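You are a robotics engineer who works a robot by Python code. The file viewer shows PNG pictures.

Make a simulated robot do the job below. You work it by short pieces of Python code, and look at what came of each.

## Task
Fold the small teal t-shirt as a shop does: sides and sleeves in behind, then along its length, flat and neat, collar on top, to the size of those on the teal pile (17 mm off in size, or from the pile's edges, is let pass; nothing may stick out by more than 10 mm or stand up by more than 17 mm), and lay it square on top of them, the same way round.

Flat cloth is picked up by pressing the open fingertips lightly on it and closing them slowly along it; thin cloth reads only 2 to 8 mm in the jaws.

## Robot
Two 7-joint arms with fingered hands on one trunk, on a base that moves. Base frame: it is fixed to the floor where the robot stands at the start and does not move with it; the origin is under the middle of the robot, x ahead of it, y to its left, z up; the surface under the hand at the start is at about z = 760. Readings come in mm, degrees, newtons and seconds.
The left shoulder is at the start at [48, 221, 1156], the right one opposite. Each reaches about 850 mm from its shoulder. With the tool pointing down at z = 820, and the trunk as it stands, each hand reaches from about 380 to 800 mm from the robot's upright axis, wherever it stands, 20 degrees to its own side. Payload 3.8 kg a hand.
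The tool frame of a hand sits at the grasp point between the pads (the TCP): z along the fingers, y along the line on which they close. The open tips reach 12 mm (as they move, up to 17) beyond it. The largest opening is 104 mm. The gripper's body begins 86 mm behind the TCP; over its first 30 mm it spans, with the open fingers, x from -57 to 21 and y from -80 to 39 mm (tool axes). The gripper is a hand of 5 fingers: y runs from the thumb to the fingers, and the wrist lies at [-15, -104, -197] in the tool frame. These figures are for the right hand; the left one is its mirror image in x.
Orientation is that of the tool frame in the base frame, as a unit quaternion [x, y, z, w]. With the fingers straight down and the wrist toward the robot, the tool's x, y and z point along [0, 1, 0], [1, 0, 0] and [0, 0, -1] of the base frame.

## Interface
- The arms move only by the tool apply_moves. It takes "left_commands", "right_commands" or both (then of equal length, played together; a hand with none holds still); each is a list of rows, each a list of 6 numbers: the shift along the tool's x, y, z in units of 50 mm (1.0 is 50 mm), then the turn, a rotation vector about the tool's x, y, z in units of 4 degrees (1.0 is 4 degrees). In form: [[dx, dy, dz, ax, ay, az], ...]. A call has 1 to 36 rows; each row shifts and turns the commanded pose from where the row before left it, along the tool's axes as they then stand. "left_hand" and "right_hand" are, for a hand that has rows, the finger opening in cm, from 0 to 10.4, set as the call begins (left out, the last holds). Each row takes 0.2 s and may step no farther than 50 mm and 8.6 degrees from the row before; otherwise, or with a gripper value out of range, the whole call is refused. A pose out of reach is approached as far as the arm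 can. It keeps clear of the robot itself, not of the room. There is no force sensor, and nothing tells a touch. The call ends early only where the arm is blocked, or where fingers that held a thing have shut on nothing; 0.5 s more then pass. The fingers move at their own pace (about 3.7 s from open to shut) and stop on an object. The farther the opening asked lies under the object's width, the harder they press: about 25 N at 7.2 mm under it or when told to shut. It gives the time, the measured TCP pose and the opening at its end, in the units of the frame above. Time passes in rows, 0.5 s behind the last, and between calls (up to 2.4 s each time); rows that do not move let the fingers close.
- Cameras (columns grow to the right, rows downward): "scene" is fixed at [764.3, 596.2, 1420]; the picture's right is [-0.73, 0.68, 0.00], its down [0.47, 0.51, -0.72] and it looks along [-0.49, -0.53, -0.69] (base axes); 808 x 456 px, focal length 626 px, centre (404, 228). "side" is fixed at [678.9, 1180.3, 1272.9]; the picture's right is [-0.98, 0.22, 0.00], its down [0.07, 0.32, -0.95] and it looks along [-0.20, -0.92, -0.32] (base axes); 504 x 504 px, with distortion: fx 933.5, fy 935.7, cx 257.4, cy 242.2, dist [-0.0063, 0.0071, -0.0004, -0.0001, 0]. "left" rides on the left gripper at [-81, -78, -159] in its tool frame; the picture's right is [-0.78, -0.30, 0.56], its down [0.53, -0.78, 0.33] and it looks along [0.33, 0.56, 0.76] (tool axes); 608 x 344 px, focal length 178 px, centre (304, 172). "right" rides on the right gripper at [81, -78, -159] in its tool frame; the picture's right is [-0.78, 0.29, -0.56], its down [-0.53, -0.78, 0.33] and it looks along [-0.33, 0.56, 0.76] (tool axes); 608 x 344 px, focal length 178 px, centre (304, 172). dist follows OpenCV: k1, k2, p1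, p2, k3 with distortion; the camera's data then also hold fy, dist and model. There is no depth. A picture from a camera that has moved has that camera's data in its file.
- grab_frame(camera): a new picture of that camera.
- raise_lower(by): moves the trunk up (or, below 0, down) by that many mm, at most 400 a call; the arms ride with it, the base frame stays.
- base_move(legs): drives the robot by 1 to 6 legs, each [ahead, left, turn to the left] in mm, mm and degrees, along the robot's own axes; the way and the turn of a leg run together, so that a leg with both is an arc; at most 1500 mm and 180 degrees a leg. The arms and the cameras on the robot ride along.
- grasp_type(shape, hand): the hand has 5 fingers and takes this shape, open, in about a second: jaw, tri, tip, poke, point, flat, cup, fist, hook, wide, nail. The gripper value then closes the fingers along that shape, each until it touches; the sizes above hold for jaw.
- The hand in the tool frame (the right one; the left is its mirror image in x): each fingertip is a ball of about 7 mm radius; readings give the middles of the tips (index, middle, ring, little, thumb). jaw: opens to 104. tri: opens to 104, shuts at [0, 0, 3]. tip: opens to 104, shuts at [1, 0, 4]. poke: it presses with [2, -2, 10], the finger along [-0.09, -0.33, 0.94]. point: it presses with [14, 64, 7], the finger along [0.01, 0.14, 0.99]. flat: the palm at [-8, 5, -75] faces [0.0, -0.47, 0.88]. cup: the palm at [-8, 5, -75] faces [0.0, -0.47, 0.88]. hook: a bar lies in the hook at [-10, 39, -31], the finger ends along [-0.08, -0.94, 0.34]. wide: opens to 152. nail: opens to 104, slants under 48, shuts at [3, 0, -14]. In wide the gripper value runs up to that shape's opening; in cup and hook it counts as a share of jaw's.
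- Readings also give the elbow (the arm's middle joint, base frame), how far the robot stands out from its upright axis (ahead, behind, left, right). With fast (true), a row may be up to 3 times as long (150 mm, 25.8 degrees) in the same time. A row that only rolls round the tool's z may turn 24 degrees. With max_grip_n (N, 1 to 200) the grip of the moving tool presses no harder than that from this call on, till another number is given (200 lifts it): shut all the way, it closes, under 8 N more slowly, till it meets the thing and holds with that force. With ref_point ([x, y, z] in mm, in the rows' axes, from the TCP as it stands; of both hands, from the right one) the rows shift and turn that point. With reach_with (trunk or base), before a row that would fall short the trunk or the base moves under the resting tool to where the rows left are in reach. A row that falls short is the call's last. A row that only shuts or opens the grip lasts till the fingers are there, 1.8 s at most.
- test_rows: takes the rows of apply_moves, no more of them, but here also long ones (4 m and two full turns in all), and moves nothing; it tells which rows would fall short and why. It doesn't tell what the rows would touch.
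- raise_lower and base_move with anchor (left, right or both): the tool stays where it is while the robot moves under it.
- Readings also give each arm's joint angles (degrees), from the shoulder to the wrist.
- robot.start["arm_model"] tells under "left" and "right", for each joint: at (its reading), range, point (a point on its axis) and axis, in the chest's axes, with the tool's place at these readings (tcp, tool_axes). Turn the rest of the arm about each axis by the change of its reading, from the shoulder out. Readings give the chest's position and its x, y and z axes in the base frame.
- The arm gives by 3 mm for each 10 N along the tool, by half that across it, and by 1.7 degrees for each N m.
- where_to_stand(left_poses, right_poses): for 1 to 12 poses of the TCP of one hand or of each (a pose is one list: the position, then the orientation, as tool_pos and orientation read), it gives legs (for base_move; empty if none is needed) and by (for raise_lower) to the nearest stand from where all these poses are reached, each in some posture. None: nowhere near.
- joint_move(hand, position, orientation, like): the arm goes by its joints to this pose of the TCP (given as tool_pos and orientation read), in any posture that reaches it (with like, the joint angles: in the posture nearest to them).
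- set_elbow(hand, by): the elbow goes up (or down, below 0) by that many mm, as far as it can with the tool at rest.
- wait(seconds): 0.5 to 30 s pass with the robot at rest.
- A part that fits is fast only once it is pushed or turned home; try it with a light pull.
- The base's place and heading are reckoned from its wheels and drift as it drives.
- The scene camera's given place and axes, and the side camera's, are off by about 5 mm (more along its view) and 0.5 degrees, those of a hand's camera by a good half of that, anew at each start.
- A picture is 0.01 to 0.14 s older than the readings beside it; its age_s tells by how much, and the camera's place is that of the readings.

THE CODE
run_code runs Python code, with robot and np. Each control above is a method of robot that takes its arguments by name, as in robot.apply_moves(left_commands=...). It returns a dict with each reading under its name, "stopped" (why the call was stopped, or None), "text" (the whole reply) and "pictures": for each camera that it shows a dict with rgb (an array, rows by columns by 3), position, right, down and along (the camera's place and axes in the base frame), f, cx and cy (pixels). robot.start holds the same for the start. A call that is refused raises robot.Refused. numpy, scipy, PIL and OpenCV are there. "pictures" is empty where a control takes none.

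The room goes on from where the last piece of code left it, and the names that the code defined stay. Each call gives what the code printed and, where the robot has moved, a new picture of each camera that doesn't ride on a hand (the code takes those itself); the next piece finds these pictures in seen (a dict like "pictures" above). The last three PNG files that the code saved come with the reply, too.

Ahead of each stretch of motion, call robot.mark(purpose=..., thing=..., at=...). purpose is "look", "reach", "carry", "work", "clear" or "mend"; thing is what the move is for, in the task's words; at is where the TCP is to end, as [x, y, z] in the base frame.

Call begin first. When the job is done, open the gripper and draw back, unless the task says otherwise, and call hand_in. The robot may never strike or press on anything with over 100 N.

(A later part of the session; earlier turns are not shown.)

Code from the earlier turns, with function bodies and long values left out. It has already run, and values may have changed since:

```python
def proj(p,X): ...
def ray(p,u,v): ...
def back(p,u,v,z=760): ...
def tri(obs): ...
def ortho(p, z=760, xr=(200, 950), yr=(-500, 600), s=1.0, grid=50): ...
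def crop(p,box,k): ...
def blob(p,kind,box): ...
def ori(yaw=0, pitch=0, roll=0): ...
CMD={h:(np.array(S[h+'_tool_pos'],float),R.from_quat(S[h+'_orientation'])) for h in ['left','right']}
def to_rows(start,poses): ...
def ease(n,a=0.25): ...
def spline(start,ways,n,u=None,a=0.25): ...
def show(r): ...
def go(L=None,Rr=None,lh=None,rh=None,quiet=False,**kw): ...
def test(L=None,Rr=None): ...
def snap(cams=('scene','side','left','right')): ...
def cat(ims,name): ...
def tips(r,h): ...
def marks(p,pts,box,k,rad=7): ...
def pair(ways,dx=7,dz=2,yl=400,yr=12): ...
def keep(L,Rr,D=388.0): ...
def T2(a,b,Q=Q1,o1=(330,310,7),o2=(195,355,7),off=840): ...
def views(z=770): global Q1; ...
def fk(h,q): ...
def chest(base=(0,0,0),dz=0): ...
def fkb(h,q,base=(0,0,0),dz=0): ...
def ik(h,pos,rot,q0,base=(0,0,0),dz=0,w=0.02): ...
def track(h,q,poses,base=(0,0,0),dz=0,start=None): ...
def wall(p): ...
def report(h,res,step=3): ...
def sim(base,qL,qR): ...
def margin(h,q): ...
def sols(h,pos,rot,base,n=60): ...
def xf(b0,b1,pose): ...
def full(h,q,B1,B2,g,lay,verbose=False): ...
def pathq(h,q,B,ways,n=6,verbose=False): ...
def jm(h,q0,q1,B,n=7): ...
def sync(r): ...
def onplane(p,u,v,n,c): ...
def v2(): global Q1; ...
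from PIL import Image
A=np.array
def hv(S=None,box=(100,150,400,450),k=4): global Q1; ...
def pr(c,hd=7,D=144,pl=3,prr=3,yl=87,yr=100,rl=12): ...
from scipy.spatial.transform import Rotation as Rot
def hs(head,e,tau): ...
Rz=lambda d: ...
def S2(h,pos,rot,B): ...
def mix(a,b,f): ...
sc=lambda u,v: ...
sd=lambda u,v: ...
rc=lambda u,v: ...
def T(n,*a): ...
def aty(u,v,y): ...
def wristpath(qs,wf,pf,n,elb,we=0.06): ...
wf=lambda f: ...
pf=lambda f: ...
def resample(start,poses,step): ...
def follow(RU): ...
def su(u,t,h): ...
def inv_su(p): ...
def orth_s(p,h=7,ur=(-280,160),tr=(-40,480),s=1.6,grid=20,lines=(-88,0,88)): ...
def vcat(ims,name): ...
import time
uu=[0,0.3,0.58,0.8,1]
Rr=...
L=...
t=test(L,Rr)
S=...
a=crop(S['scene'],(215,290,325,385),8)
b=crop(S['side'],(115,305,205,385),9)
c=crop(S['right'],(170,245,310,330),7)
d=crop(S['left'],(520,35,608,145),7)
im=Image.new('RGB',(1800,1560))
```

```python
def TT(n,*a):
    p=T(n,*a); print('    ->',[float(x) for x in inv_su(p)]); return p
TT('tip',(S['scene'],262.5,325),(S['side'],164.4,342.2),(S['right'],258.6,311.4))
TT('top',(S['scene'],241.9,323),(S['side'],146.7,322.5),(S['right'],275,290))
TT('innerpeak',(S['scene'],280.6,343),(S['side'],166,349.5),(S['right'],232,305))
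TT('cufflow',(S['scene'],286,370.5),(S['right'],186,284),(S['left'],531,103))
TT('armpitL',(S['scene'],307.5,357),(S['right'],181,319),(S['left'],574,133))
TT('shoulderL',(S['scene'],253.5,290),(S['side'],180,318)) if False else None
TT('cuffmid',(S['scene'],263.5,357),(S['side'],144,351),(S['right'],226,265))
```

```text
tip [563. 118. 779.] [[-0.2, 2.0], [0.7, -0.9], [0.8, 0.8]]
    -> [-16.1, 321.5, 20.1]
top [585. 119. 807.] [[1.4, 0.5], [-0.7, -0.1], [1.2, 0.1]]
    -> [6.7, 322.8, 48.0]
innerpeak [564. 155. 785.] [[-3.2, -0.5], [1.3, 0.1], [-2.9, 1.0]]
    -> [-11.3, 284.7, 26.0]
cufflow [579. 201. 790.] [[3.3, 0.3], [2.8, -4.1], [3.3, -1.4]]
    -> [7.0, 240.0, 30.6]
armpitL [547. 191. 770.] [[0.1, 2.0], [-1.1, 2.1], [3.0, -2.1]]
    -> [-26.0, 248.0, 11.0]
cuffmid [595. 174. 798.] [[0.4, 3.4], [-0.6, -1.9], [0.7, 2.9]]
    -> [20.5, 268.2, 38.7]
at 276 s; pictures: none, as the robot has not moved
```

```python
o=ori(-4,0,0)
Rr=spline(CMD['right'],[(su(0,307,88),o),(su(-58,304,62),o),(su(-60,303,29),o)],10)
Rr+=spline(Rr[-1],[(su(-25,303,28.5),o),(su(22,305,30),o),(su(40,306,48),o),(su(46,306,85),o)],13,u=[0,0.3,0.68,0.85,1])
t=test(None,Rr)
if 'every row is in reach' in t['text']:
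    robot.mark(purpose='work',thing='near sleeve of the teal t-shirt',at=Rr[-1][0].tolist())
    r=go(None,Rr)
    S=hv(box=(60,280,260,420),k=6)
    vcat([orth_s(S['scene'],7,ur=(-160,120),s=1.9,lines=(-98,72)),orth_s(S['left'],7,ur=(-160,120),s=1.9,lines=(-98,72)),orth_s(S['right'],7,ur=(-160,120),s=1.9,lines=(-98,72))],'/tmp/o2.png')
```

```text
every row is in reach
right fingertips at the last pose, as now bent (base frame): [[646.0, 144.0, 840.0], [645.0, 126.0, 840.0], [644.0, 110.0, 844.0], [646.0, 95.0, 857.0], [599.0, 140.0, 841.0]]
left [552.2 421.7 849.1] err [-1.2 -1.4  0.1] rot [ 0.2 -0.1 -0.1] w 33.9 j [104.9, 35.4, -120.4, 83.7, 57.4, -39.4, 67.4] elb [168.9, 567.9, 1172.8]
right [622.4 138.7 843.8] err [-0.7 -0.1 -0.2] rot [-0.2  0.   0.1] w 29.1 j [101.2, 23.7, -116.4, 71.1, -117.7, 53.6, -101.5] elb [315.0, -100.9, 1160.0]
t 281.4 stopped None chest [-52.9, 152.6, 1160.5] base [-59.4, 151.3, 10.3]
at 281 s; pictures: scene, side, hands2.png, side2.png, o2.png
```

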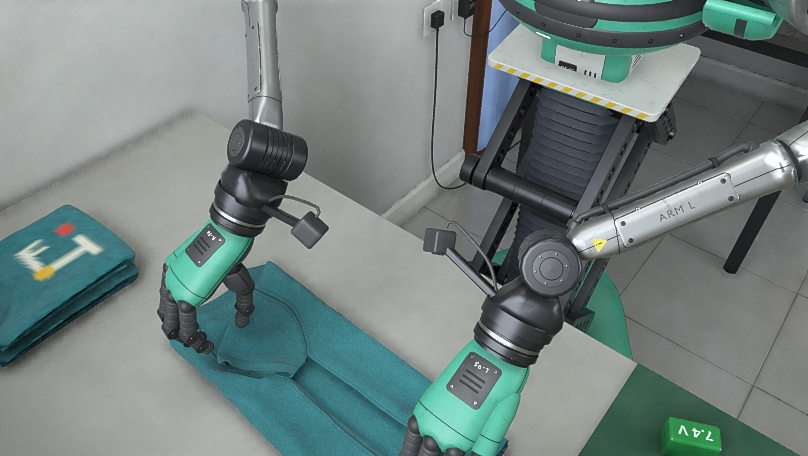

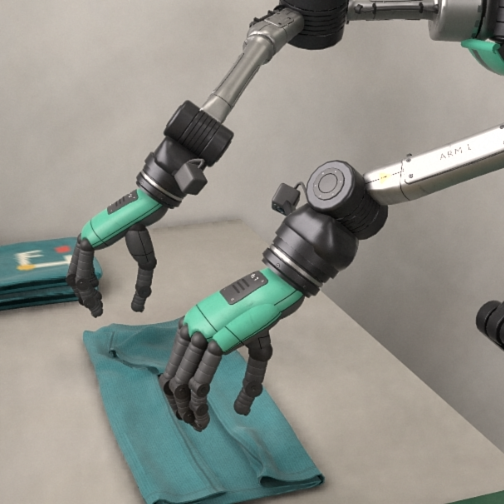

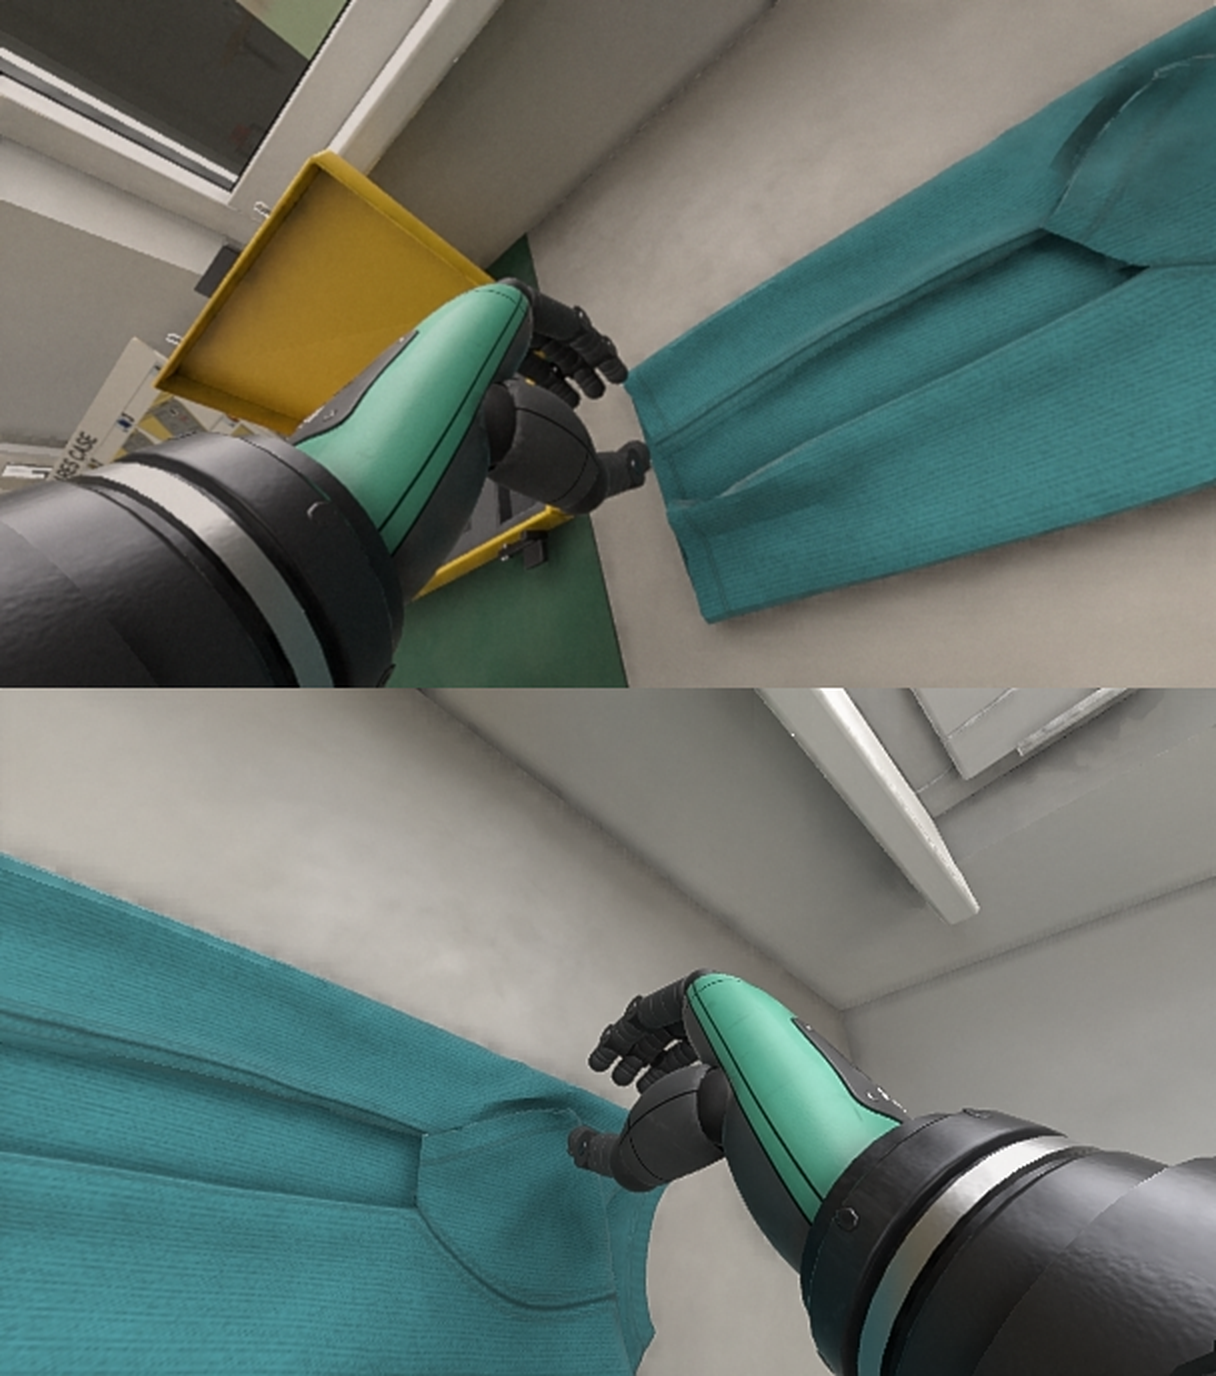

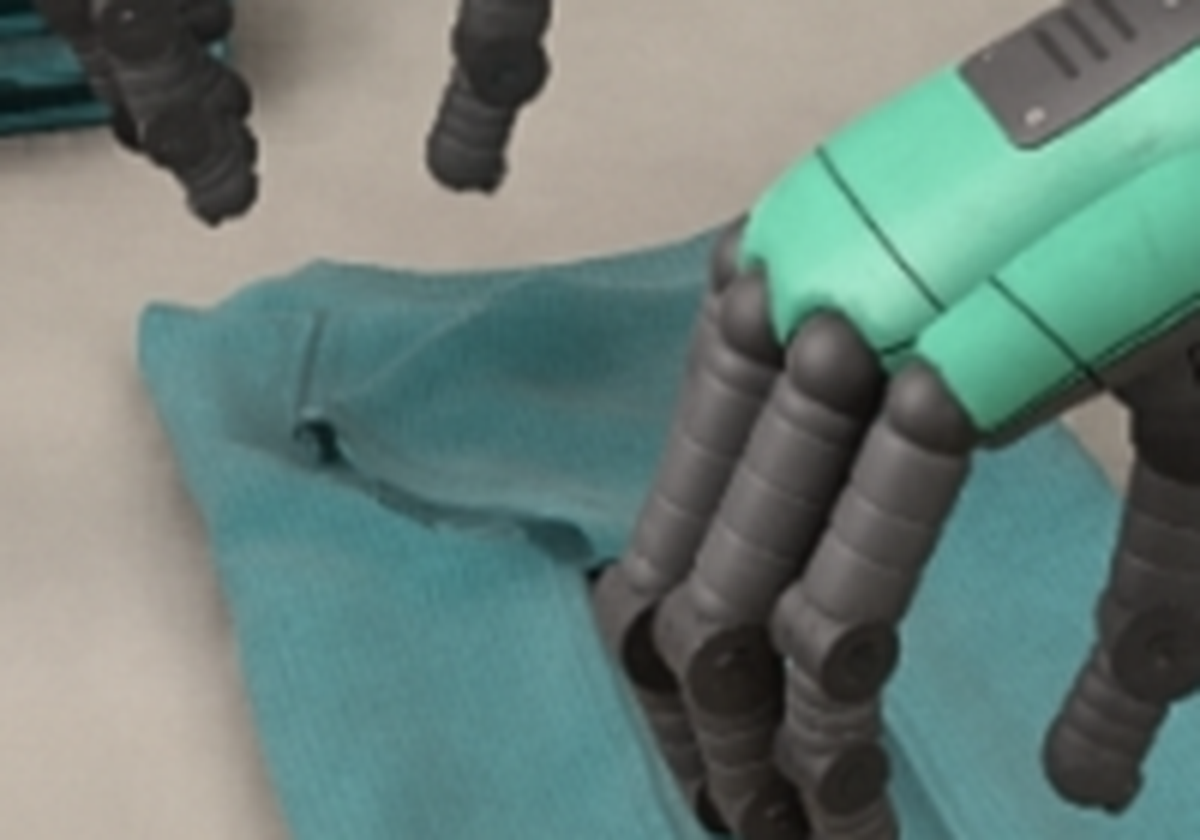

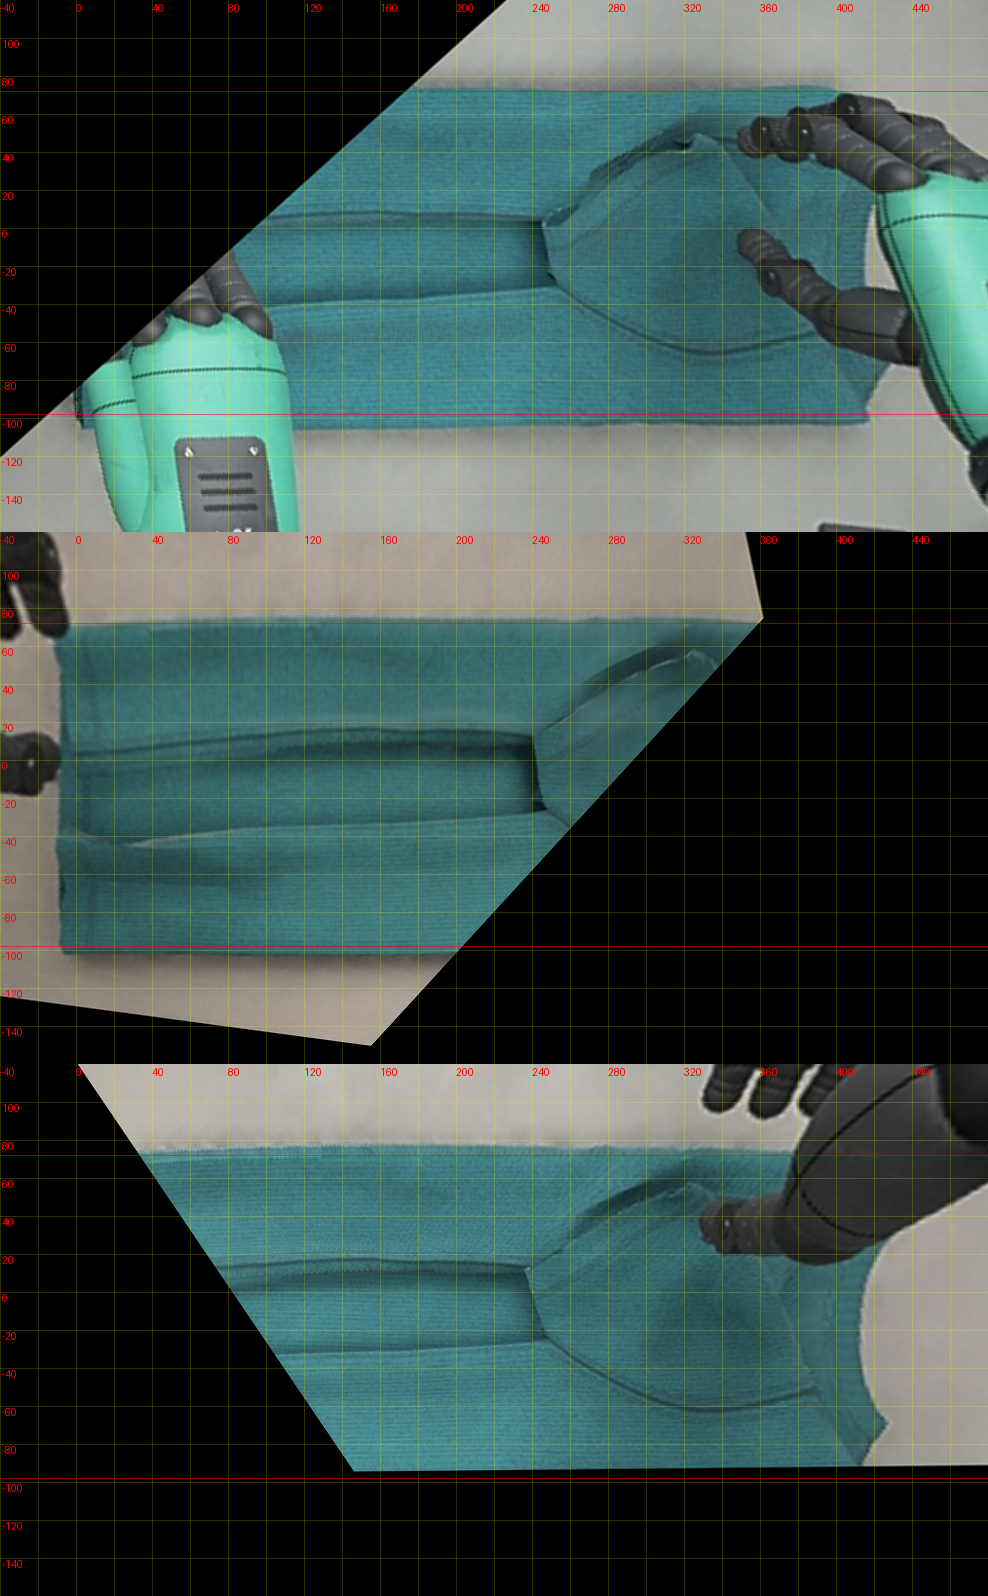

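```python
qL0=A(r['left_joint angles']); qR0=A(r['right_joint angles'])
def foldways(u,yaw0,yaw1,roll,pe=35):
    ym=(yaw0+yaw1)/2
    return [(su(u,25,70),ori(yaw0,0,roll)),(su(u,25,12),ori(yaw0,0,roll)),(su(u,85,130),ori(yaw0,pe*0.4,roll)),(su(u,212,185),ori(ym,pe*0.7,roll)),(su(u,335,130),ori(yaw1,pe,roll)),(su(u,380,42),ori(yaw1,pe,roll)),(su(u,430,80),ori(yaw1,15,roll)),(su(u,372,18),ori(yaw1,0,roll))]
print(np.round(ori(95,0,10).apply([0,0,1]),2))
import itertools
t0=time.time()
for B in [(40,60,30),(60,20,35),(60,80,35),(60,-20,25),(60,40,20),(20,100,40),(60,120,20)]:
    # start poses ride with the base
    out=[]
    for h,q0,W in [('left',qL0,foldways(-76,62,62,0)),('right',qR0,foldways(42,100,100,-8))]:
        p,M,_=fkb(h,q0,B); out.append(pathq(h,q0,B,[(p,Rot.from_matrix(M))]+W,n=4))
    print(B,out,round(time.time()-t0))
```

```text
[-0.17 -0.02 -0.98]
(40, 60, 30) [(2, 68.5, 666, 939), (2, 50.9, 132, 1135)] 4
(60, 20, 35) [(2, 54.2, 629, 931), (2, 56.5, 87, 1141)] 7
(60, 80, 35) [(2, 85.9, 676, 916), (2, 68.6, 134, 1142)] 11
(60, -20, 25) [(2, 21.0, 603, 1039), (2, 68.1, 74, 1111)] 15
(60, 40, 20) [(2, 38.5, 638, 1026), (2, 59.8, 108, 1118)] 18
(20, 100, 40) [(2, 120.1, 705, 914), (2, 69.1, 187, 1137)] 22
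(60, 120, 20) [(2, 70.3, 696, 937), (2, 50.7, 164, 1130)] 25
at 281 s; pictures: none, as the robot has not moved
```

```python
t0=time.time()
for B in [(60,40,30),(60,-40,20)]:
  for h,u,yw,ro in [('left',-76,62,0),('right',42,95,8)]:
    for t_ in (25,372):
        ss_=sols(h,su(u,t_,14),ori(yw,0,ro),B,n=25)
        print(B,h,t_,len(ss_))
        for q,pts in ss_[:6]: print('    ',np.round(q).astype(int),'m',int(margin(h,q)),'elb',np.round(pts[3]).astype(int),'wall',int(wall(pts[3])))
print(time.time()-t0)
```

```text
(60, 40, 30) left 25 4
     [ 28   5 -30  93 -18 -90  58] m 24 elb [ 96 327 892] wall 766
     [ 47  24 -58  93   9 -92  82] m 22 elb [106 434 954] wall 872
     [  93   27 -115   93 -134   75  -65] m 29 elb [ 171  484 1120] wall 915
     [ 103   21 -129   93   54  -67  122] m 18 elb [ 193  468 1164] wall 897
(60, 40, 30) left 372 0
(60, 40, 30) right 25 0
(60, 40, 30) right 372 5
     [  32    8   16   81   40 -104  -69] m 10 elb [360 -97 905] wall 312
     [ 32  36 -16  81  74 -83 -55] m 32 elb [ 402 -209  948] wall 195
     [ 52  56 -56  81 -78  62 125] m 46 elb [ 447 -254 1035] wall 145
     [ 71  59 -85  81 117 -52 -59] m 46 elb [ 466 -254 1081] wall 143
     [  89   58 -110   81  132  -45  -65] m 31 elb [ 479 -243 1119] wall 153
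(60, -40, 20) left 25 4
     [ 32  36 -35  98   8 -88  73] m 27 elb [ 92 377 944] wall 817
     [ 48  48 -58  98  21 -84  87] m 31 elb [ 104  423 1004] wall 862
     [  86   51 -107   98   40  -73  107] m 40 elb [ 145  449 1108] wall 884
     [  89   51 -110   98 -139   72  -72] m 24 elb [ 148  449 1115] wall 883
(60, -40, 20) left 372 5
     [  34   -9  -54   84  -22 -109   88] m 6 elb [184 169 907] wall 599
     [  63    3  -86   84   24 -108  118] m 6 elb [264 252 993] wall 672
     [  76    2  -99   84 -140  102  -52] m 13 elb [ 290  259 1045] wall 676
     [  98   -6 -122   84 -113   85  -40] m 16 elb [ 319  228 1143] wall 642
     [ 104  -11 -129   84   75  -79  142] m 12 elb [ 321  209 1170] wall 623
(60, -40, 20) right 25 0
(60, -40, 20) right 372 5
     [ 47   0  -4  59  40 -92 -65] m 23 elb [ 374 -159  948] wall 249
     [  49    9  -20   59 -124   85  120] m 29 elb [ 391 -194  956] wall 212
     [ 56  20 -44  59  78 -74 -55] m 40 elb [ 419 -233  986] wall 170
     [ 68  28 -70  59 100 -63 -55] m 50 elb [ 445 -253 1030] wall 147
     [ 80  29 -94  59 -59  54 121] m 50 elb [ 461 -253 1073] wall 145
72.4240972995758
at 281 s; pictures: none, as the robot has not moved
```

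```python
B0=tuple(r['robot x, y, heading'])
HD=7.3; E0=A([292.,130,759]); ex=A([np.cos(np.radians(HD)),np.sin(np.radians(HD)),0]); ey=A([-ex[1],ex[0],0])
def sl_(s,l,h): return E0+ex*s+ey*l+A([0,0,h])
def inv_sl(p): d=A(p)-E0; return [round(float(x),1) for x in (d@ex,d@ey,d[2])]
Cc0=su(-15,215,0); Cc1=sl_(230,0,0); TH=HD-94.7
def slide(u,t,h,yaw0,f,pit=0,rol=0):
    c=Cc0+(Cc1-Cc0)*f; return (c+Rz(TH*f).apply(su(u,t,0)-Cc0)+A([0,0,h]),ori(yaw0+TH*f,pit,rol))
for y0 in (35,50,62):
    W=[CMD['left']]+[slide(-18,160,12,y0,f) for f in (0,0.33,0.66,1)]
    print('L',y0,pathq('left',qL0,B0,W,n=4,verbose=True))
for y0 in (40,55,70):
    W=[CMD['right']]+[slide(-14,392,12,y0,f) for f in (0,0.33,0.66,1)]
    print('R',y0,pathq('right',qR0,B0,W,n=4,verbose=True))
```

```text
[  91    5 -116   64   56  -65  101] e0.0 elb [ 233  430 1112] wr [453 231 968]
   [  92    8 -117   64   57  -45   77] e0.0 elb [ 230  445 1116] wr [458 258 968]
   [  89    7 -112   55   78  -31   29] e0.0 elb [ 230  435 1099] wr [483 271 968]
   [ 79  -6 -91  28 104 -43 -40] e0.0 elb [ 226  369 1063] wr [522 261 968]
L 35 (17, 0.0, 793, 1062)
   [  89   -1 -115   54   59  -73  109] e0.0 elb [ 235  399 1102] wr [469 209 968]
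   [  91    4 -117   61   56  -56   89] e0.0 elb [ 234  423 1111] wr [460 231 968]
   [  90    4 -116   57   64  -38   57] e0.0 elb [ 233  425 1107] wr [472 246 968]
   [  82    0 -101   43   90  -34   -4] e0.0 elb [ 229  398 1074] wr [500 245 968]
L 50 (22, 0.0, 822, 1074)
   [  87   -7 -113   43   62  -79  113] e0.0 elb [ 234  368 1091] wr [485 194 968]
   [  90    0 -116   55   57  -63   97] e0.0 elb [ 236  400 1105] wr [467 210 968]
   [  90    2 -116   56   59  -45   72] e0.0 elb [ 235  411 1106] wr [469 224 968]
   [  86    0 -109   48   78  -33   25] e0.0 elb [ 232  399 1088] wr [486 228 968]
L 62 (16, 0.0, 792, 1088)
   [  96   46 -120   81  -94   22 -169] e0.0 elb [ 278 -208 1135] wr [500 -30 968]
   [  86   58 -109  112 -148   51 -101] e0.0 elb [ 237 -258 1112] wr [372   6 968]
   [  79   48 -106  122 -152   86  -66] e0.0 elb [ 261 -217 1080] wr [287  91 968]
   [  70   27  -97  112 -141  112  -37] e0.0 elb [ 283 -121 1028] wr [263 202 968]
R 40 (2, 0.0, 166, 1028)
   [ 110   39 -143   85  -90    7 -170] e27.6 elb [ 292 -181 1183] wr [485 -28 964]
   [  96   59 -121  110 -142   36 -114] e12.6 elb [ 238 -260 1137] wr [385 -19 968]
   [  87   52 -115  124 -155   73  -74] e0.0 elb [ 257 -233 1107] wr [286  64 968]
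   [  78   30 -105  117 -143  103  -45] e0.0 elb [ 293 -135 1058] wr [248 179 968]
R 55 (2, 27.6, 163, 1057)
   [ 110   39 -145   87 -102    3 -170] e52.7 elb [ 291 -183 1185] wr [473 -30 957]
   [ 104   57 -131  106 -127   23 -137] e38.6 elb [ 243 -256 1158] wr [403 -39 968]
   [  90   57 -118  125 -157   60  -87] e0.0 elb [ 244 -252 1118] wr [292  37 968]
   [  80   35 -109  122 -150   95  -56] e0.0 elb [ 290 -157 1071] wr [241 153 968]
R 70 (2, 52.7, 159, 1070)
at 281 s; pictures: none, as the robot has not moved
```

```python
for y0 in (70,85):
    W=[slide(-14,392,60,y0,0)]+[slide(-14,392,12,y0,f) for f in (0,0.33,0.66,1)]
    ss_=sols('right',*W[0],B0,n=30)
    for q,pts in ss_:
        res=track('right',q,sum([spline(a,[b],3) for a,b in zip(W,W[1:])],[]),B0)
        print(y0,np.round(q).astype(int),'elb',np.round(pts[3]).astype(int),'->',np.round(res[-1][0]).astype(int),'elb',np.round(res[-1][2][3]).astype(int),'m',int(min(margin('right',x[0]) for x in res)),'e',round(max(x[1] for x in res),1))
```

```text
70 [ 45   2  13  71  29 -95 -66] elb [228 -40 943] -> [-13 -21 -23 122 -49 -77  34] elb [-61  44 895] m 2 e 0.0
70 [ 55 -17  43  71  -4 -99 -85] elb [238  47 981] -> [-13 -21 -23 122 -49 -77  34] elb [-61  44 895] m 2 e 0.0
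70 [  49   31  -28   71 -111   75  131] elb [ 239 -162  982] -> [ -28  -21    2  130 -162   48  170] elb [-125   20  917] m 2 e 110.1
70 [ 65  44 -62  71  93 -59 -46] elb [ 257 -204 1047] -> [  32   32  -63  122   -1 -104   89] elb [ 170 -166  924] m 10 e 0.0
70 [ 111   37 -140   71  -18   34  108] elb [ 295 -174 1189] -> [ 101   25 -129  122   43  -84  139] elb [ 316 -108 1155] m 2 e 79.7
70 [111 -15 140  71  97  66  61] elb [ 296   50 1200] -> [107 -21 145 111 127  74  93] elb [ 285   79 1181] m 2 e 180.6
85 [ 51  13  -3  60  48 -94 -73] elb [251 -84 969] -> [-15 -21 -19 126 -37 -71  15] elb [-70  40 897] m 2 e 0.0
85 [  56   -7   31   60   10 -103  -90] elb [254   3 981] -> [-15 -21 -19 126 -37 -71  15] elb [-70  40 897] m 2 e 0.0
85 [  53   23  -19   60 -115   87  111] elb [ 255 -123  984] -> [ -21  -13    1  130 -162   60  170] elb [-92 -13 891] m 2 e 88.0
85 [ 55  28 -30  60  75 -82 -67] elb [ 259 -143  998] -> [  1  12 -33 126 -21 -87  44] elb [  25 -102  866] m 17 e 0.0
85 [ 71  40 -67  60 104 -67 -66] elb [ 274 -182 1058] -> [ 36  40 -67 126   5 -93  82] elb [ 181 -198  950] m 17 e 0.0
85 [ 87  42 -97  60 -53  57 108] elb [ 287 -185 1109] -> [ -21  -13    1  130 -162   60  170] elb [-92 -13 891] m 2 e 88.0
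85 [  97   39 -116   60  143  -52  -78] elb [ 295 -176 1139] -> [  78   41 -108  126   23  -86  110] elb [ 276 -186 1069] m 2 e 0.1
85 [ 100   38 -123   60  -30   50  100] elb [ 298 -171 1150] -> [ 104   28 -133  126   35  -75  130] elb [ 312 -127 1167] m 2 e 75.9
at 281 s; pictures: none, as the robot has not moved
```

```python
def bs(s,l=0,hd=HD): p=sl_(s,l,0); return (p[0],p[1],hd)
def og(h,yaw,pit,tilt=15):   # grip tilted about the closing axis so that the camera swings outward
    return ori(yaw,pit,0)*Rot.from_euler('y',tilt if h=='left' else -tilt,degrees=True)
print('cam offs',[np.round(og(h,0,0).apply([-81 if h=='left' else 81,-78,-159])) for h in ('left','right')])
def chain(h,q,stages,verbose=True):
    for name,B,W in stages:
        p,M,_=fkb(h,q,B); res=[]; s=(p,Rot.from_matrix(M))
        for w in W:
            rr=track(h,q,spline(s,[w],4),B); q=rr[-1][0]; s=w; res+=rr
        if verbose: print('  %-8s'%name,np.round(q).astype(int),'m',int(min(margin(h,x[0]) for x in res)),'e %.1f'%max(x[1] for x in res),'wall',int(min(wall(x[2][3]) for x in res)),'elb',np.round(res[-1][2][3]).astype(int),'wr',np.round(res[-1][2][5]).astype(int))
    return q
def stages(h):
    sg=1 if h=='left' else -1; l=68 if h=='left' else -60
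    oh=lambda p,ti=10: ori(HD-sg*ti,p,-sg*10)
    return [('hem',bs(-265),[(sl_(420,l,80),oh(0)),(sl_(420,l,14),oh(0))]),
      ('up',bs(-265),[(sl_(380,l,110),oh(10)),(sl_(290,l,175),oh(20))]),
      ('down',bs(-430),[(sl_(80,l,100),oh(30)),(sl_(60,l,45),oh(35))]),
      ('press',bs(-430),[(sl_(20,l,80),oh(10)),(sl_(140,l,35),oh(0)),(sl_(65,l,35),oh(0))]),
      ('edge',bs(-520),[(sl_(-70,sg*65,70),og(h,HD,30)),(sl_(-60,sg*65,0),og(h,HD,55)),(sl_(-12,sg*65,3),og(h,HD,55))]),
      ('hang',bs(-520),[(sl_(10,sg*65,120),og(h,HD,40)),(sl_(100,sg*65,310),og(h,HD,25))]),
      ('pile0',(90,20,4),[(A([610,-186+sg*65,1040]),og(h,8,25))]),
      ('lay',(90,20,4),[(A([720,-172+sg*65,930]),og(h,8,15)),(A([795,-161+sg*65,825]),og(h,8,10))])]
print('R'); chain('right',A([36,40,-67,126,5,-93,82.]),stages('right'))
print('L'); chain('left',A([82,0,-101,43,90,-34,-4.]),stages('left'))
```

```text
cam offs [array([ -78., -119.,  133.]), array([-78., 119., 133.])]
R
  hem      [ 63  13 -55  52  44 -49  24] m 25 e 0.0 wall 162 elb [ 355 -130 1004] wr [631  46 965]
  up       [ 48  39 -49 118  19 -66  56] m 26 e 0.0 wall 157 elb [ 294 -260  984] wr [ 441   19 1079]
  down     [ 18  41 -53 118 -33 -47  83] m 20 e 0.0 wall 140 elb [  23 -301  926] wr [179 -12 902]
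  press    [ 40  38 -54 110  27 -66  51] m 15 e 0.0 wall 130 elb [ 107 -279  959] wr [279   1 986]
  edge     [ 35  24 -83  90 -63 -85  99] m 21 e 0.0 wall 160 elb [  -7 -224  910] wr [ 66  73 788]
  hang     [ 69  16 -50 101   1 -97  42] m 18 e 0.0 wall 204 elb [ 118 -173 1035] wr [ 219   92 1201]
  pile0    [ 18  61   0 138  28 -77  34] m 6 e 0.0 wall -23 elb [ 224 -449 1024] wr [ 430 -239 1172]
  lay      [ 47  30 -32  76  15 -57  18] m 11 e 0.0 wall -14 elb [ 345 -318  971] wr [ 655 -209  998]
L
  hem      [  85   18 -106   52   78  -31   39] m 28 e 0.0 wall 772 elb [ 316  421 1088] wr [598 305 965]
  up       [ 93  50 -99 118  25 -53  88] m 25 e 0.0 wall 857 elb [ 228  553 1136] wr [ 407  283 1079]
  down     [  68   49 -107  119  -29  -63  117] m 20 e 0.0 wall 970 elb [  38  524 1043] wr [146 247 901]
  press    [  86   46 -106  111   36  -48   82] m 15 e 0.0 wall 926 elb [  76  516 1102] wr [246 260 986]
  edge     [  69   16 -125   90  -27 -106  120] m 2 e 0.0 wall 824 elb [  29  377 1002] wr [ 59 129 788]
  hang     [104  28 -90 101  33 -87  71] m 10 e 0.0 wall 837 elb [  49  434 1186] wr [ 212  148 1201]
  pile0    [ 102  -18  -91   74   32 -107   84] m 5 e 0.0 wall 550 elb [ 398  145 1175] wr [ 440 -182 1172]
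  lay      [ 79 -21 -90  29  23 -56  70] m 2 e 52.0 wall 536 elb [ 379  129 1072] wr [617 -86 997]
at 281 s; pictures: none, as the robot has not moved
```

```python
def og(h,yaw,pit,tilt=15):
    return ori(yaw,pit,0)*Rot.from_euler('y',-tilt if h=='left' else tilt,degrees=True)
print('cam offs',[np.round(og(h,0,0).apply([-81 if h=='left' else 81,-78,-159])) for h in ('left','right')])
print('R'); qr=chain('right',A([36,40,-67,126,5,-93,82.]),stages('right')[:6])
print('L'); ql=chain('left',A([82,0,-101,43,90,-34,-4.]),stages('left')[:6])
def pile_st(h,B):
    sg=1 if h=='left' else -1
    return [('pile0',B,[(A([640,-182+sg*65,1030]),og(h,8,25))]),('lay',B,[(A([730,-170+sg*65,930]),og(h,8,15)),(A([795,-161+sg*65,825]),og(h,8,10))]),('out',B,[(A([835,-155+sg*65,835]),og(h,8,25))])]
for B in [(90,20,4),(85,-20,0),(80,20,-8),(70,60,-15)]:
    print(B); chain('left',ql,pile_st('left',B))
    for q in [qr,A([45,-5,20,95,-10,-80,-20.])]:
        p,M,_=fkb('right',qr,B); q1,e,pts=ik('right',p,Rot.from_matrix(M),q,B); print('   start',np.round(q1).astype(int),round(e,1),np.round(pts[3]))
        chain('right',q1,pile_st('right',B))
```

```text
cam offs [array([-78., -37., 175.]), array([-78.,  37., 175.])]
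R
  hem      [ 63  13 -55  52  44 -49  24] m 25 e 0.0 wall 162 elb [ 355 -130 1004] wr [631  46 965]
  up       [ 48  39 -49 118  19 -66  56] m 26 e 0.0 wall 157 elb [ 294 -260  984] wr [ 441   19 1079]
  down     [ 18  41 -53 118 -33 -47  83] m 20 e 0.0 wall 140 elb [  23 -301  926] wr [179 -12 902]
  press    [ 40  38 -54 110  27 -66  51] m 15 e 0.0 wall 130 elb [ 107 -279  959] wr [279   1 986]
  edge     [ 16  35 -59  97 -86 -45 127] m 14 e 0.0 wall 129 elb [ -76 -287  907] wr [ 86 -28 783]
  hang     [ 67  35 -48 109  28 -71  57] m 21 e 0.0 wall 133 elb [  96 -267 1045] wr [ 236   -9 1194]
L
  hem      [  85   18 -106   52   78  -31   39] m 28 e 0.0 wall 772 elb [ 316  421 1088] wr [598 305 965]
  up       [ 93  50 -99 118  25 -53  88] m 25 e 0.0 wall 857 elb [ 228  553 1136] wr [ 407  283 1079]
  down     [  68   49 -107  119  -29  -63  117] m 20 e 0.0 wall 970 elb [  38  524 1043] wr [146 247 901]
  press    [  86   46 -106  111   36  -48   82] m 15 e 0.0 wall 926 elb [  76  516 1102] wr [246 260 986]
  edge     [  58   38 -111   97  -60  -74  137] m 14 e 0.0 wall 925 elb [-42 469 990] wr [ 52 231 783]
  hang     [104  46 -91 109  40 -56  83] m 21 e 0.0 wall 938 elb [  -7  504 1181] wr [ 202  250 1194]
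(90, 20, 4)
  pile0    [101   3 -93  95  29 -82 104] m 25 e 0.0 wall 653 elb [ 415  250 1171] wr [ 459  -76 1155]
  lay      [ 79 -21 -90  20  39 -37  74] m 2 e 5.9 wall 537 elb [ 379  129 1074] wr [646 -45 989]
  out      [ 76 -21 -90  18   8 -29  95] m 2 e 15.3 wall 537 elb [ 374  129 1060] wr [641 -35 960]
   start [ 67  35 -48 109  28 -71  57] 0.0 [ 390. -329. 1045.]
  pile0    [ 47  95 -41 122  68 -25  43] m 20 e 0.0 wall -58 elb [ 186 -488 1176] wr [ 477 -336 1155]
  lay      [ 58  45 -52  65  72 -37   7] m 26 e 0.0 wall -58 elb [ 349 -374 1028] wr [ 670 -310  991]
  out      [ 55  41 -48  60  78 -21  -7] m 58 e 0.0 wall 38 elb [ 351 -359 1012] wr [ 672 -309  960]
   start [ 42 -21  -2 109  -8 -81   3] 0.0 [324. -79. 949.]
  pile0    [ 36  -4  32 122  28 -99 -20] m 5 e 0.0 wall 232 elb [ 316 -183  913] wr [ 477 -336 1155]
  lay      [ 48   1  26  65  19 -67 -28] m 19 e 0.0 wall 207 elb [ 362 -202  950] wr [ 670 -310  991]
  out      [ 48   0  29  60  31 -53 -42] m 23 e 0.0 wall 208 elb [ 362 -199  950] wr [ 672 -309  960]
(85, -20, 0)
  pile0    [101  15 -93 104  29 -83 105] m 32 e 0.0 wall 653 elb [ 421  251 1171] wr [ 459  -76 1155]
  lay      [ 83  -3 -96  42  40 -42  83] m 20 e 0.0 wall 562 elb [ 412  158 1078] wr [652 -50 991]
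  out      [  81   -7 -102   33   18  -35  101] m 16 e 0.0 wall 542 elb [ 405  137 1068] wr [654 -49 960]
   start [ 67  35 -48 109  28 -71  57] 0.0 [ 360. -389. 1045.]
  pile0    [ 48  75 -36 121  57 -40  44] m 22 e 0.0 wall -92 elb [ 209 -519 1102] wr [ 477 -336 1155]
  lay      [ 61  33 -51  60  64 -40   9] m 27 e 0.0 wall -84 elb [ 350 -382 1018] wr [ 670 -310  991]
  out      [ 59  30 -49  55  69 -23  -3] m 52 e 0.0 wall 31 elb [ 351 -366 1006] wr [ 672 -309  960]
   start [ 42 -21  -2 109  -8 -81   3] 0.0 [ 312. -135.  949.]
  pile0    [ 36  -9  21 121  22 -94 -17] m 4 e 0.0 wall 209 elb [ 294 -208  913] wr [ 477 -336 1155]
  lay      [ 50  -3  19  60  17 -62 -24] m 14 e 0.0 wall 177 elb [ 351 -234  961] wr [ 670 -310  991]
  out      [ 51  -4  21  55  29 -47 -39] m 19 e 0.0 wall 178 elb [ 352 -232  962] wr [ 672 -309  960]
(80, 20, -8)
  pile0    [101  18 -93 103  29 -87 107] m 27 e 0.0 wall 652 elb [ 450  253 1171] wr [ 459  -76 1155]
  lay      [ 83   4 -96  47  37 -46  89] m 26 e 0.0 wall 584 elb [ 437  183 1079] wr [652 -50 991]
  out      [  82    0 -101   40   16  -41  105] m 23 e 0.0 wall 567 elb [ 430  166 1070] wr [654 -49 960]
   start [ 67  35 -48 109  28 -71  57] 0.0 [ 301. -384. 1045.]
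  pile0    [ 54  61 -38 111  64 -44  27] m 31 e 0.0 wall -38 elb [ 190 -469 1065] wr [ 477 -336 1155]
  lay      [ 69  17 -49  38  73 -41 -12] m 35 e 0.0 wall -30 elb [ 344 -307 1036] wr [ 670 -310  991]
  out      [ 68  11 -37  26  86 -29 -41] m 24 e 0.0 wall 107 elb [ 353 -278 1033] wr [ 672 -309  960]
   start [ 42 -21  -2 109  -8 -81   3] 0.0 [ 289. -126.  949.]
  pile0    [ 41  -8  18 111  25 -92 -20] m 4 e 0.0 wall 221 elb [ 282 -197  929] wr [ 477 -336 1155]
  lay      [ 63  -3  16  37  21 -55 -30] m 14 e 0.0 wall 178 elb [ 351 -233 1012] wr [ 670 -310  991]
  out      [ 66  -3  22  26  36 -39 -52] m 19 e 0.0 wall 173 elb [ 358 -237 1027] wr [ 672 -309  960]
(70, 60, -15)
  pile0    [101  19 -94 101  29 -90 108] m 25 e 0.0 wall 650 elb [ 466  253 1171] wr [ 459  -76 1155]
  lay      [ 83   7 -96  46  37 -48  92] m 29 e 0.0 wall 592 elb [ 448  193 1080] wr [652 -50 991]
  out      [  82    3 -101   38   17  -43  106] m 26 e 0.0 wall 576 elb [ 441  175 1071] wr [654 -49 960]
   start [ 67  35 -48 109  28 -71  57] 0.0 [ 240. -368. 1045.]
  pile0    [ 60  49 -40  98  70 -47  13] m 35 e 0.0 wall 18 elb [ 175 -412 1048] wr [ 477 -336 1155]
  lay      [ 78   2 -44  11  80 -37 -34] m 8 e 19.2 wall 27 elb [ 335 -227 1078] wr [ 644 -296  989]
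  out      [ 74   0 -32  11  91 -26 -57] m 8 e 29.1 wall 186 elb [ 332 -223 1065] wr [ 638 -287  963]
   start [ 42 -21  -2 109  -8 -81   3] 0.0 [ 259. -110.  949.]
  pile0    [ 47  -8  16  98  28 -88 -24] m 4 e 0.0 wall 234 elb [ 267 -186  951] wr [ 477 -336 1155]
  lay      [ 76  -4  13  11  27 -41 -39] m 8 e 19.2 wall 180 elb [ 335 -227 1078] wr [ 644 -296  989]
  out      [ 74  -5  17  11  46 -29 -61] m 8 e 29.1 wall 186 elb [ 332 -223 1065] wr [ 638 -287  963]
at 281 s; pictures: none, as the robot has not moved
```

```python
P_,O_=slide(-24,394,85,85,0)
q1,e,pts=ik('right',P_,O_,A([73,42,-70,62,105,-67,-66.]),B0); print(np.round(q1),e)
for f in np.linspace(0,1,7):
    p,M,pts=fkb('right',qR0+(q1-qR0)*f,B0); print(np.round(p),np.round(M[:,2],2),np.round(pts[3]))
```

```text
[ 73.  44. -69.  66. 105. -66. -63.] 0.0018756833174254925
[624. 140. 845.] [ 0. -0. -1.] [ 317. -100. 1161.]
[581. 259. 880.] [-0.22  0.75 -0.62] [ 314. -115. 1142.]
[635. 286. 990.] [0.13 0.99 0.11] [ 309. -131. 1125.]
[ 731.  189. 1035.] [0.73 0.53 0.44] [ 302. -148. 1109.]
[762.  60. 963.] [ 0.99 -0.13  0.03] [ 293. -165. 1094.]
[687.   9. 857.] [ 0.65 -0.34 -0.67] [ 282. -182. 1082.]
[561.  45. 844.] [-0.  0. -1.] [ 270. -200. 1072.]
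at 281 s; pictures: none, as the robot has not moved
```

```python
robot.mark(purpose='reach',thing='neck of the teal t-shirt',at=P_.tolist())
try:
    r=robot.joint_move(hand='right',position=P_.tolist(),orientation=O_.as_quat().tolist(),like=[float(x) for x in q1])
    keepL=CMD['left']; sync(r); CMD['left']=keepL; show(r)
except robot.Refused as e: print('refused',e)
```

```text
left [552.4 421.7 848.9] err [-1.  -1.4 -0.1] rot [ 0.2 -0.1 -0.1] w 33.9 j [104.9, 35.4, -120.4, 83.6, 57.4, -39.4, 67.4] elb [168.9, 567.9, 1172.8]
right [561.2  45.6 844. ] err [0. 0. 0.] rot [0. 0. 0.] w 29.1 j [74.0, 43.7, -70.0, 65.9, 105.9, -66.3, -63.0] elb [269.0, -199.0, 1073.1]
t 286.5 stopped None chest [-52.7, 152.7, 1160.5] base [-59.4, 151.3, 10.3]
at 286 s; pictures: scene, side
```

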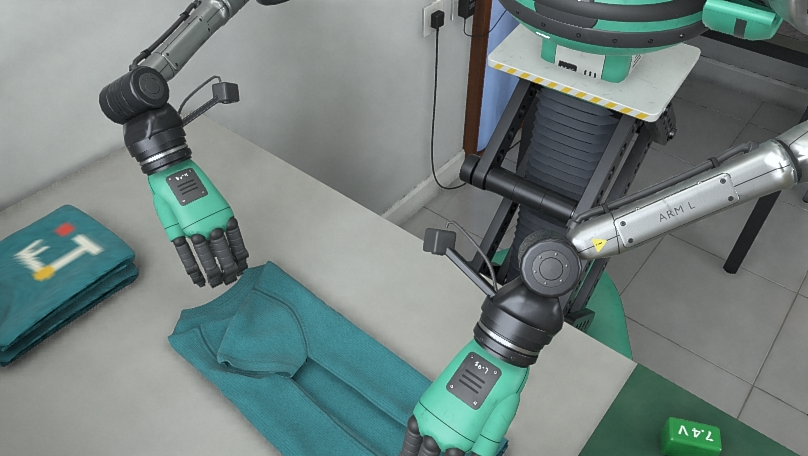

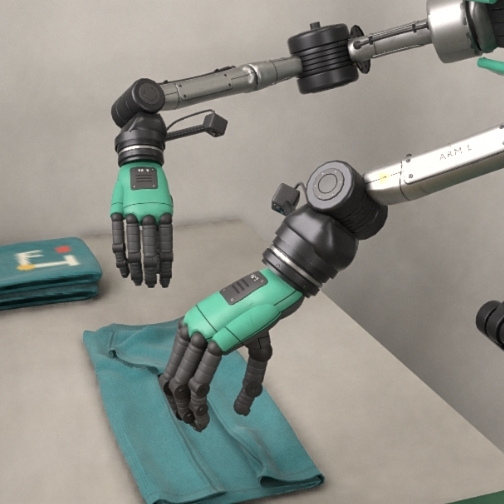

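```python
S=snap()
vcat([orth_s(S['scene'],7,ur=(-130,100),tr=(100,460),s=3,grid=10,lines=(-103,73)),orth_s(S['right'],7,ur=(-130,100),tr=(100,460),s=3,grid=10,lines=(-103,73))],'/tmp/o2.png')
marks(S['scene'],tips(r,'right'),(160,220,280,320),6).save('/tmp/c.png')
def sL(f,h=10.5): return slide(-17,160,h,52,f)
def sR(f,h=10.0): return slide(-24,394,h,85,f)
L=spline(CMD['left'],[(su(-15,140,75),ori(45,0,0)),sL(0,35),sL(0)],10); Rr=spline(CMD['right'],[sR(0,35),sR(0)],10)
fs_=np.clip(ease(22,0.2),0,1)
t=test(L+[sL(f) for f in fs_],Rr+[sR(f) for f in fs_])
```

```text
every row is in reach
left fingertips at the last pose, as now bent (base frame): [[588.0, 149.0, 765.0], [598.0, 163.0, 765.0], [607.0, 176.0, 770.0], [619.0, 187.0, 782.0], [553.0, 181.0, 767.0]]
right fingertips at the last pose, as now bent (base frame): [[364.0, 151.0, 765.0], [363.0, 133.0, 765.0], [363.0, 117.0, 769.0], [365.0, 102.0, 782.0], [317.0, 146.0, 766.0]]
at 286 s; pictures: scene, side, o2.png, c.png
```

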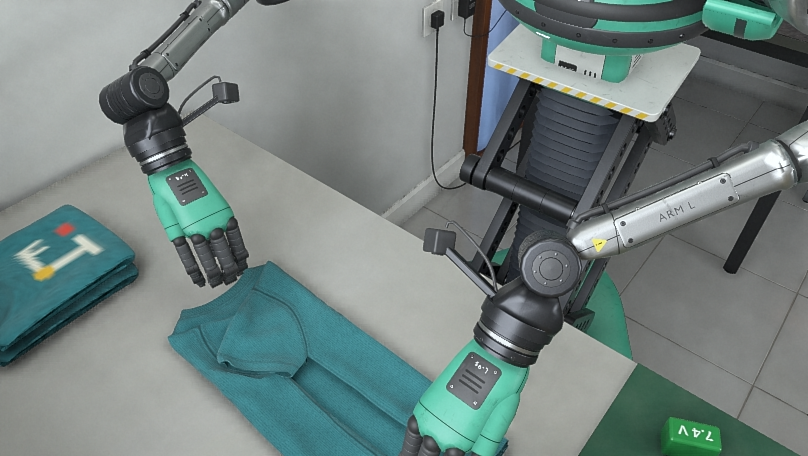

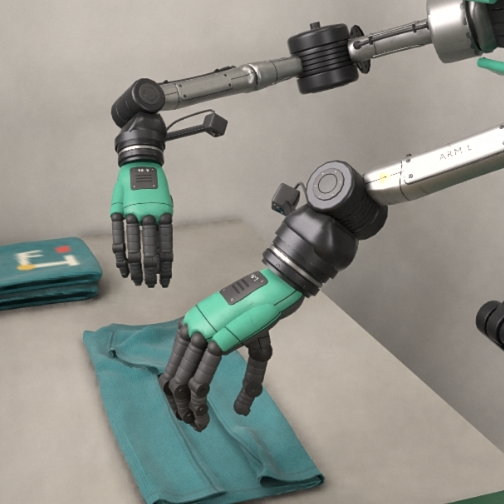

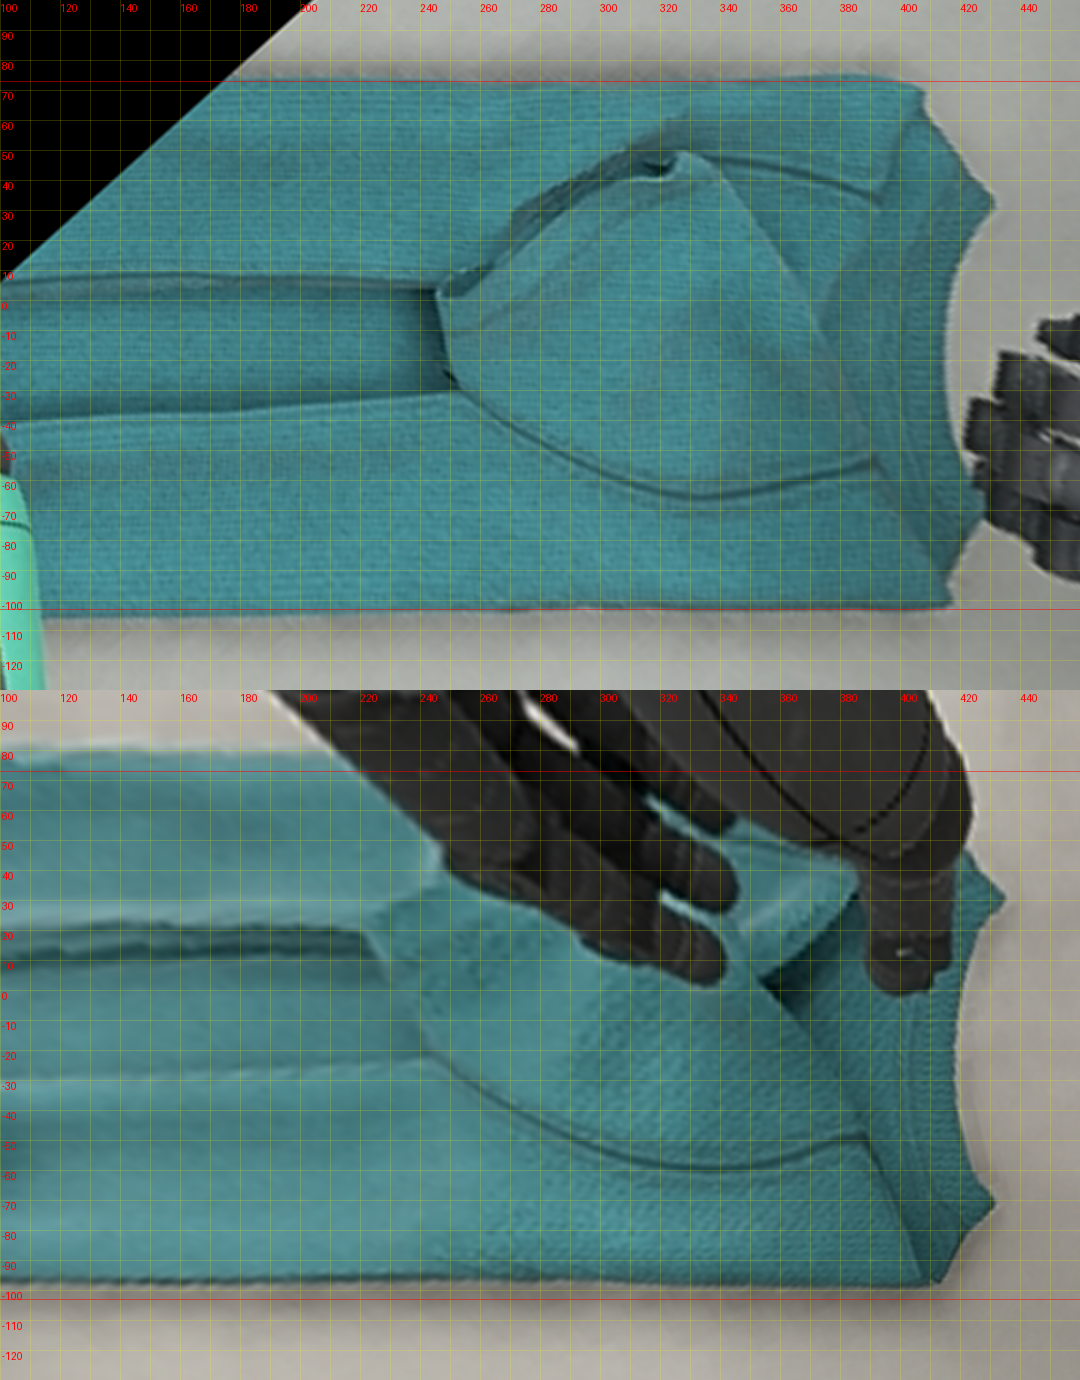

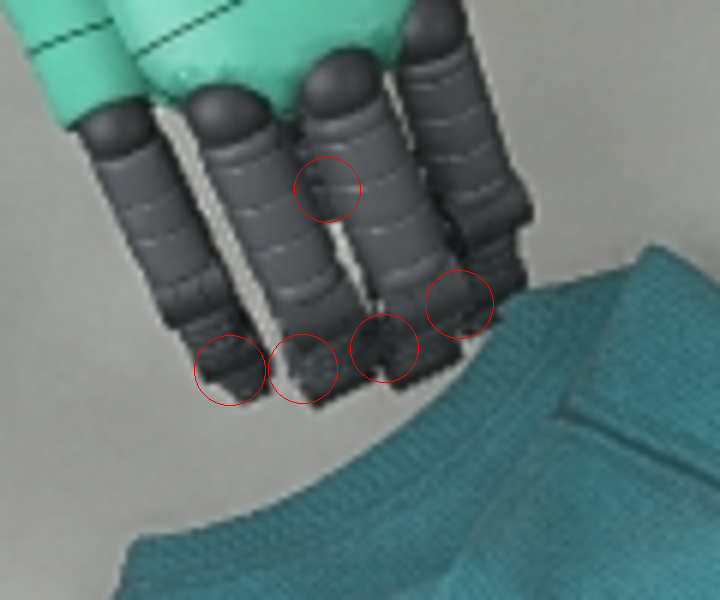

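```python
def sL(f,h=10.3): return slide(-16,160,h,52,f)
def sR(f,h=10.0): return slide(-17,394,h,85,f)
L=spline(CMD['left'],[(su(-14,135,72),ori(43,0,0)),sL(0,36),sL(0)],11); Rr=spline(CMD['right'],[sR(0,35),sR(0)],11)
robot.mark(purpose='reach',thing='teal t-shirt, to slide it round',at=Rr[-1][0].tolist())
r=go(L,Rr,lh=1.2,rh=1.2)
S=hv(box=(40,260,360,504),k=4)
```

```text
left [547.7 277.6 772.9] err [-1.6 -1.6  3.6] rot [ 0.1 -0.  -0.3] w 11.8 j [88.7, -1.8, -113.9, 51.9, 59.2, -74.2, 109.1] elb [233.9, 392.1, 1099.0]
right [566.8  46.2 772.7] err [-0.8  0.3  3.7] rot [ 0.2 -0.2 -0. ] w 11.8 j [68.4, 37.1, -69.2, 54.4, 105.8, -62.8, -72.1] elb [271.9, -170.9, 1044.1]
t 289.1 stopped None chest [-54.8, 151.8, 1160.9] base [-59.4, 151.3, 10.3]
at 289 s; pictures: scene, side, hands2.png, side2.png
```

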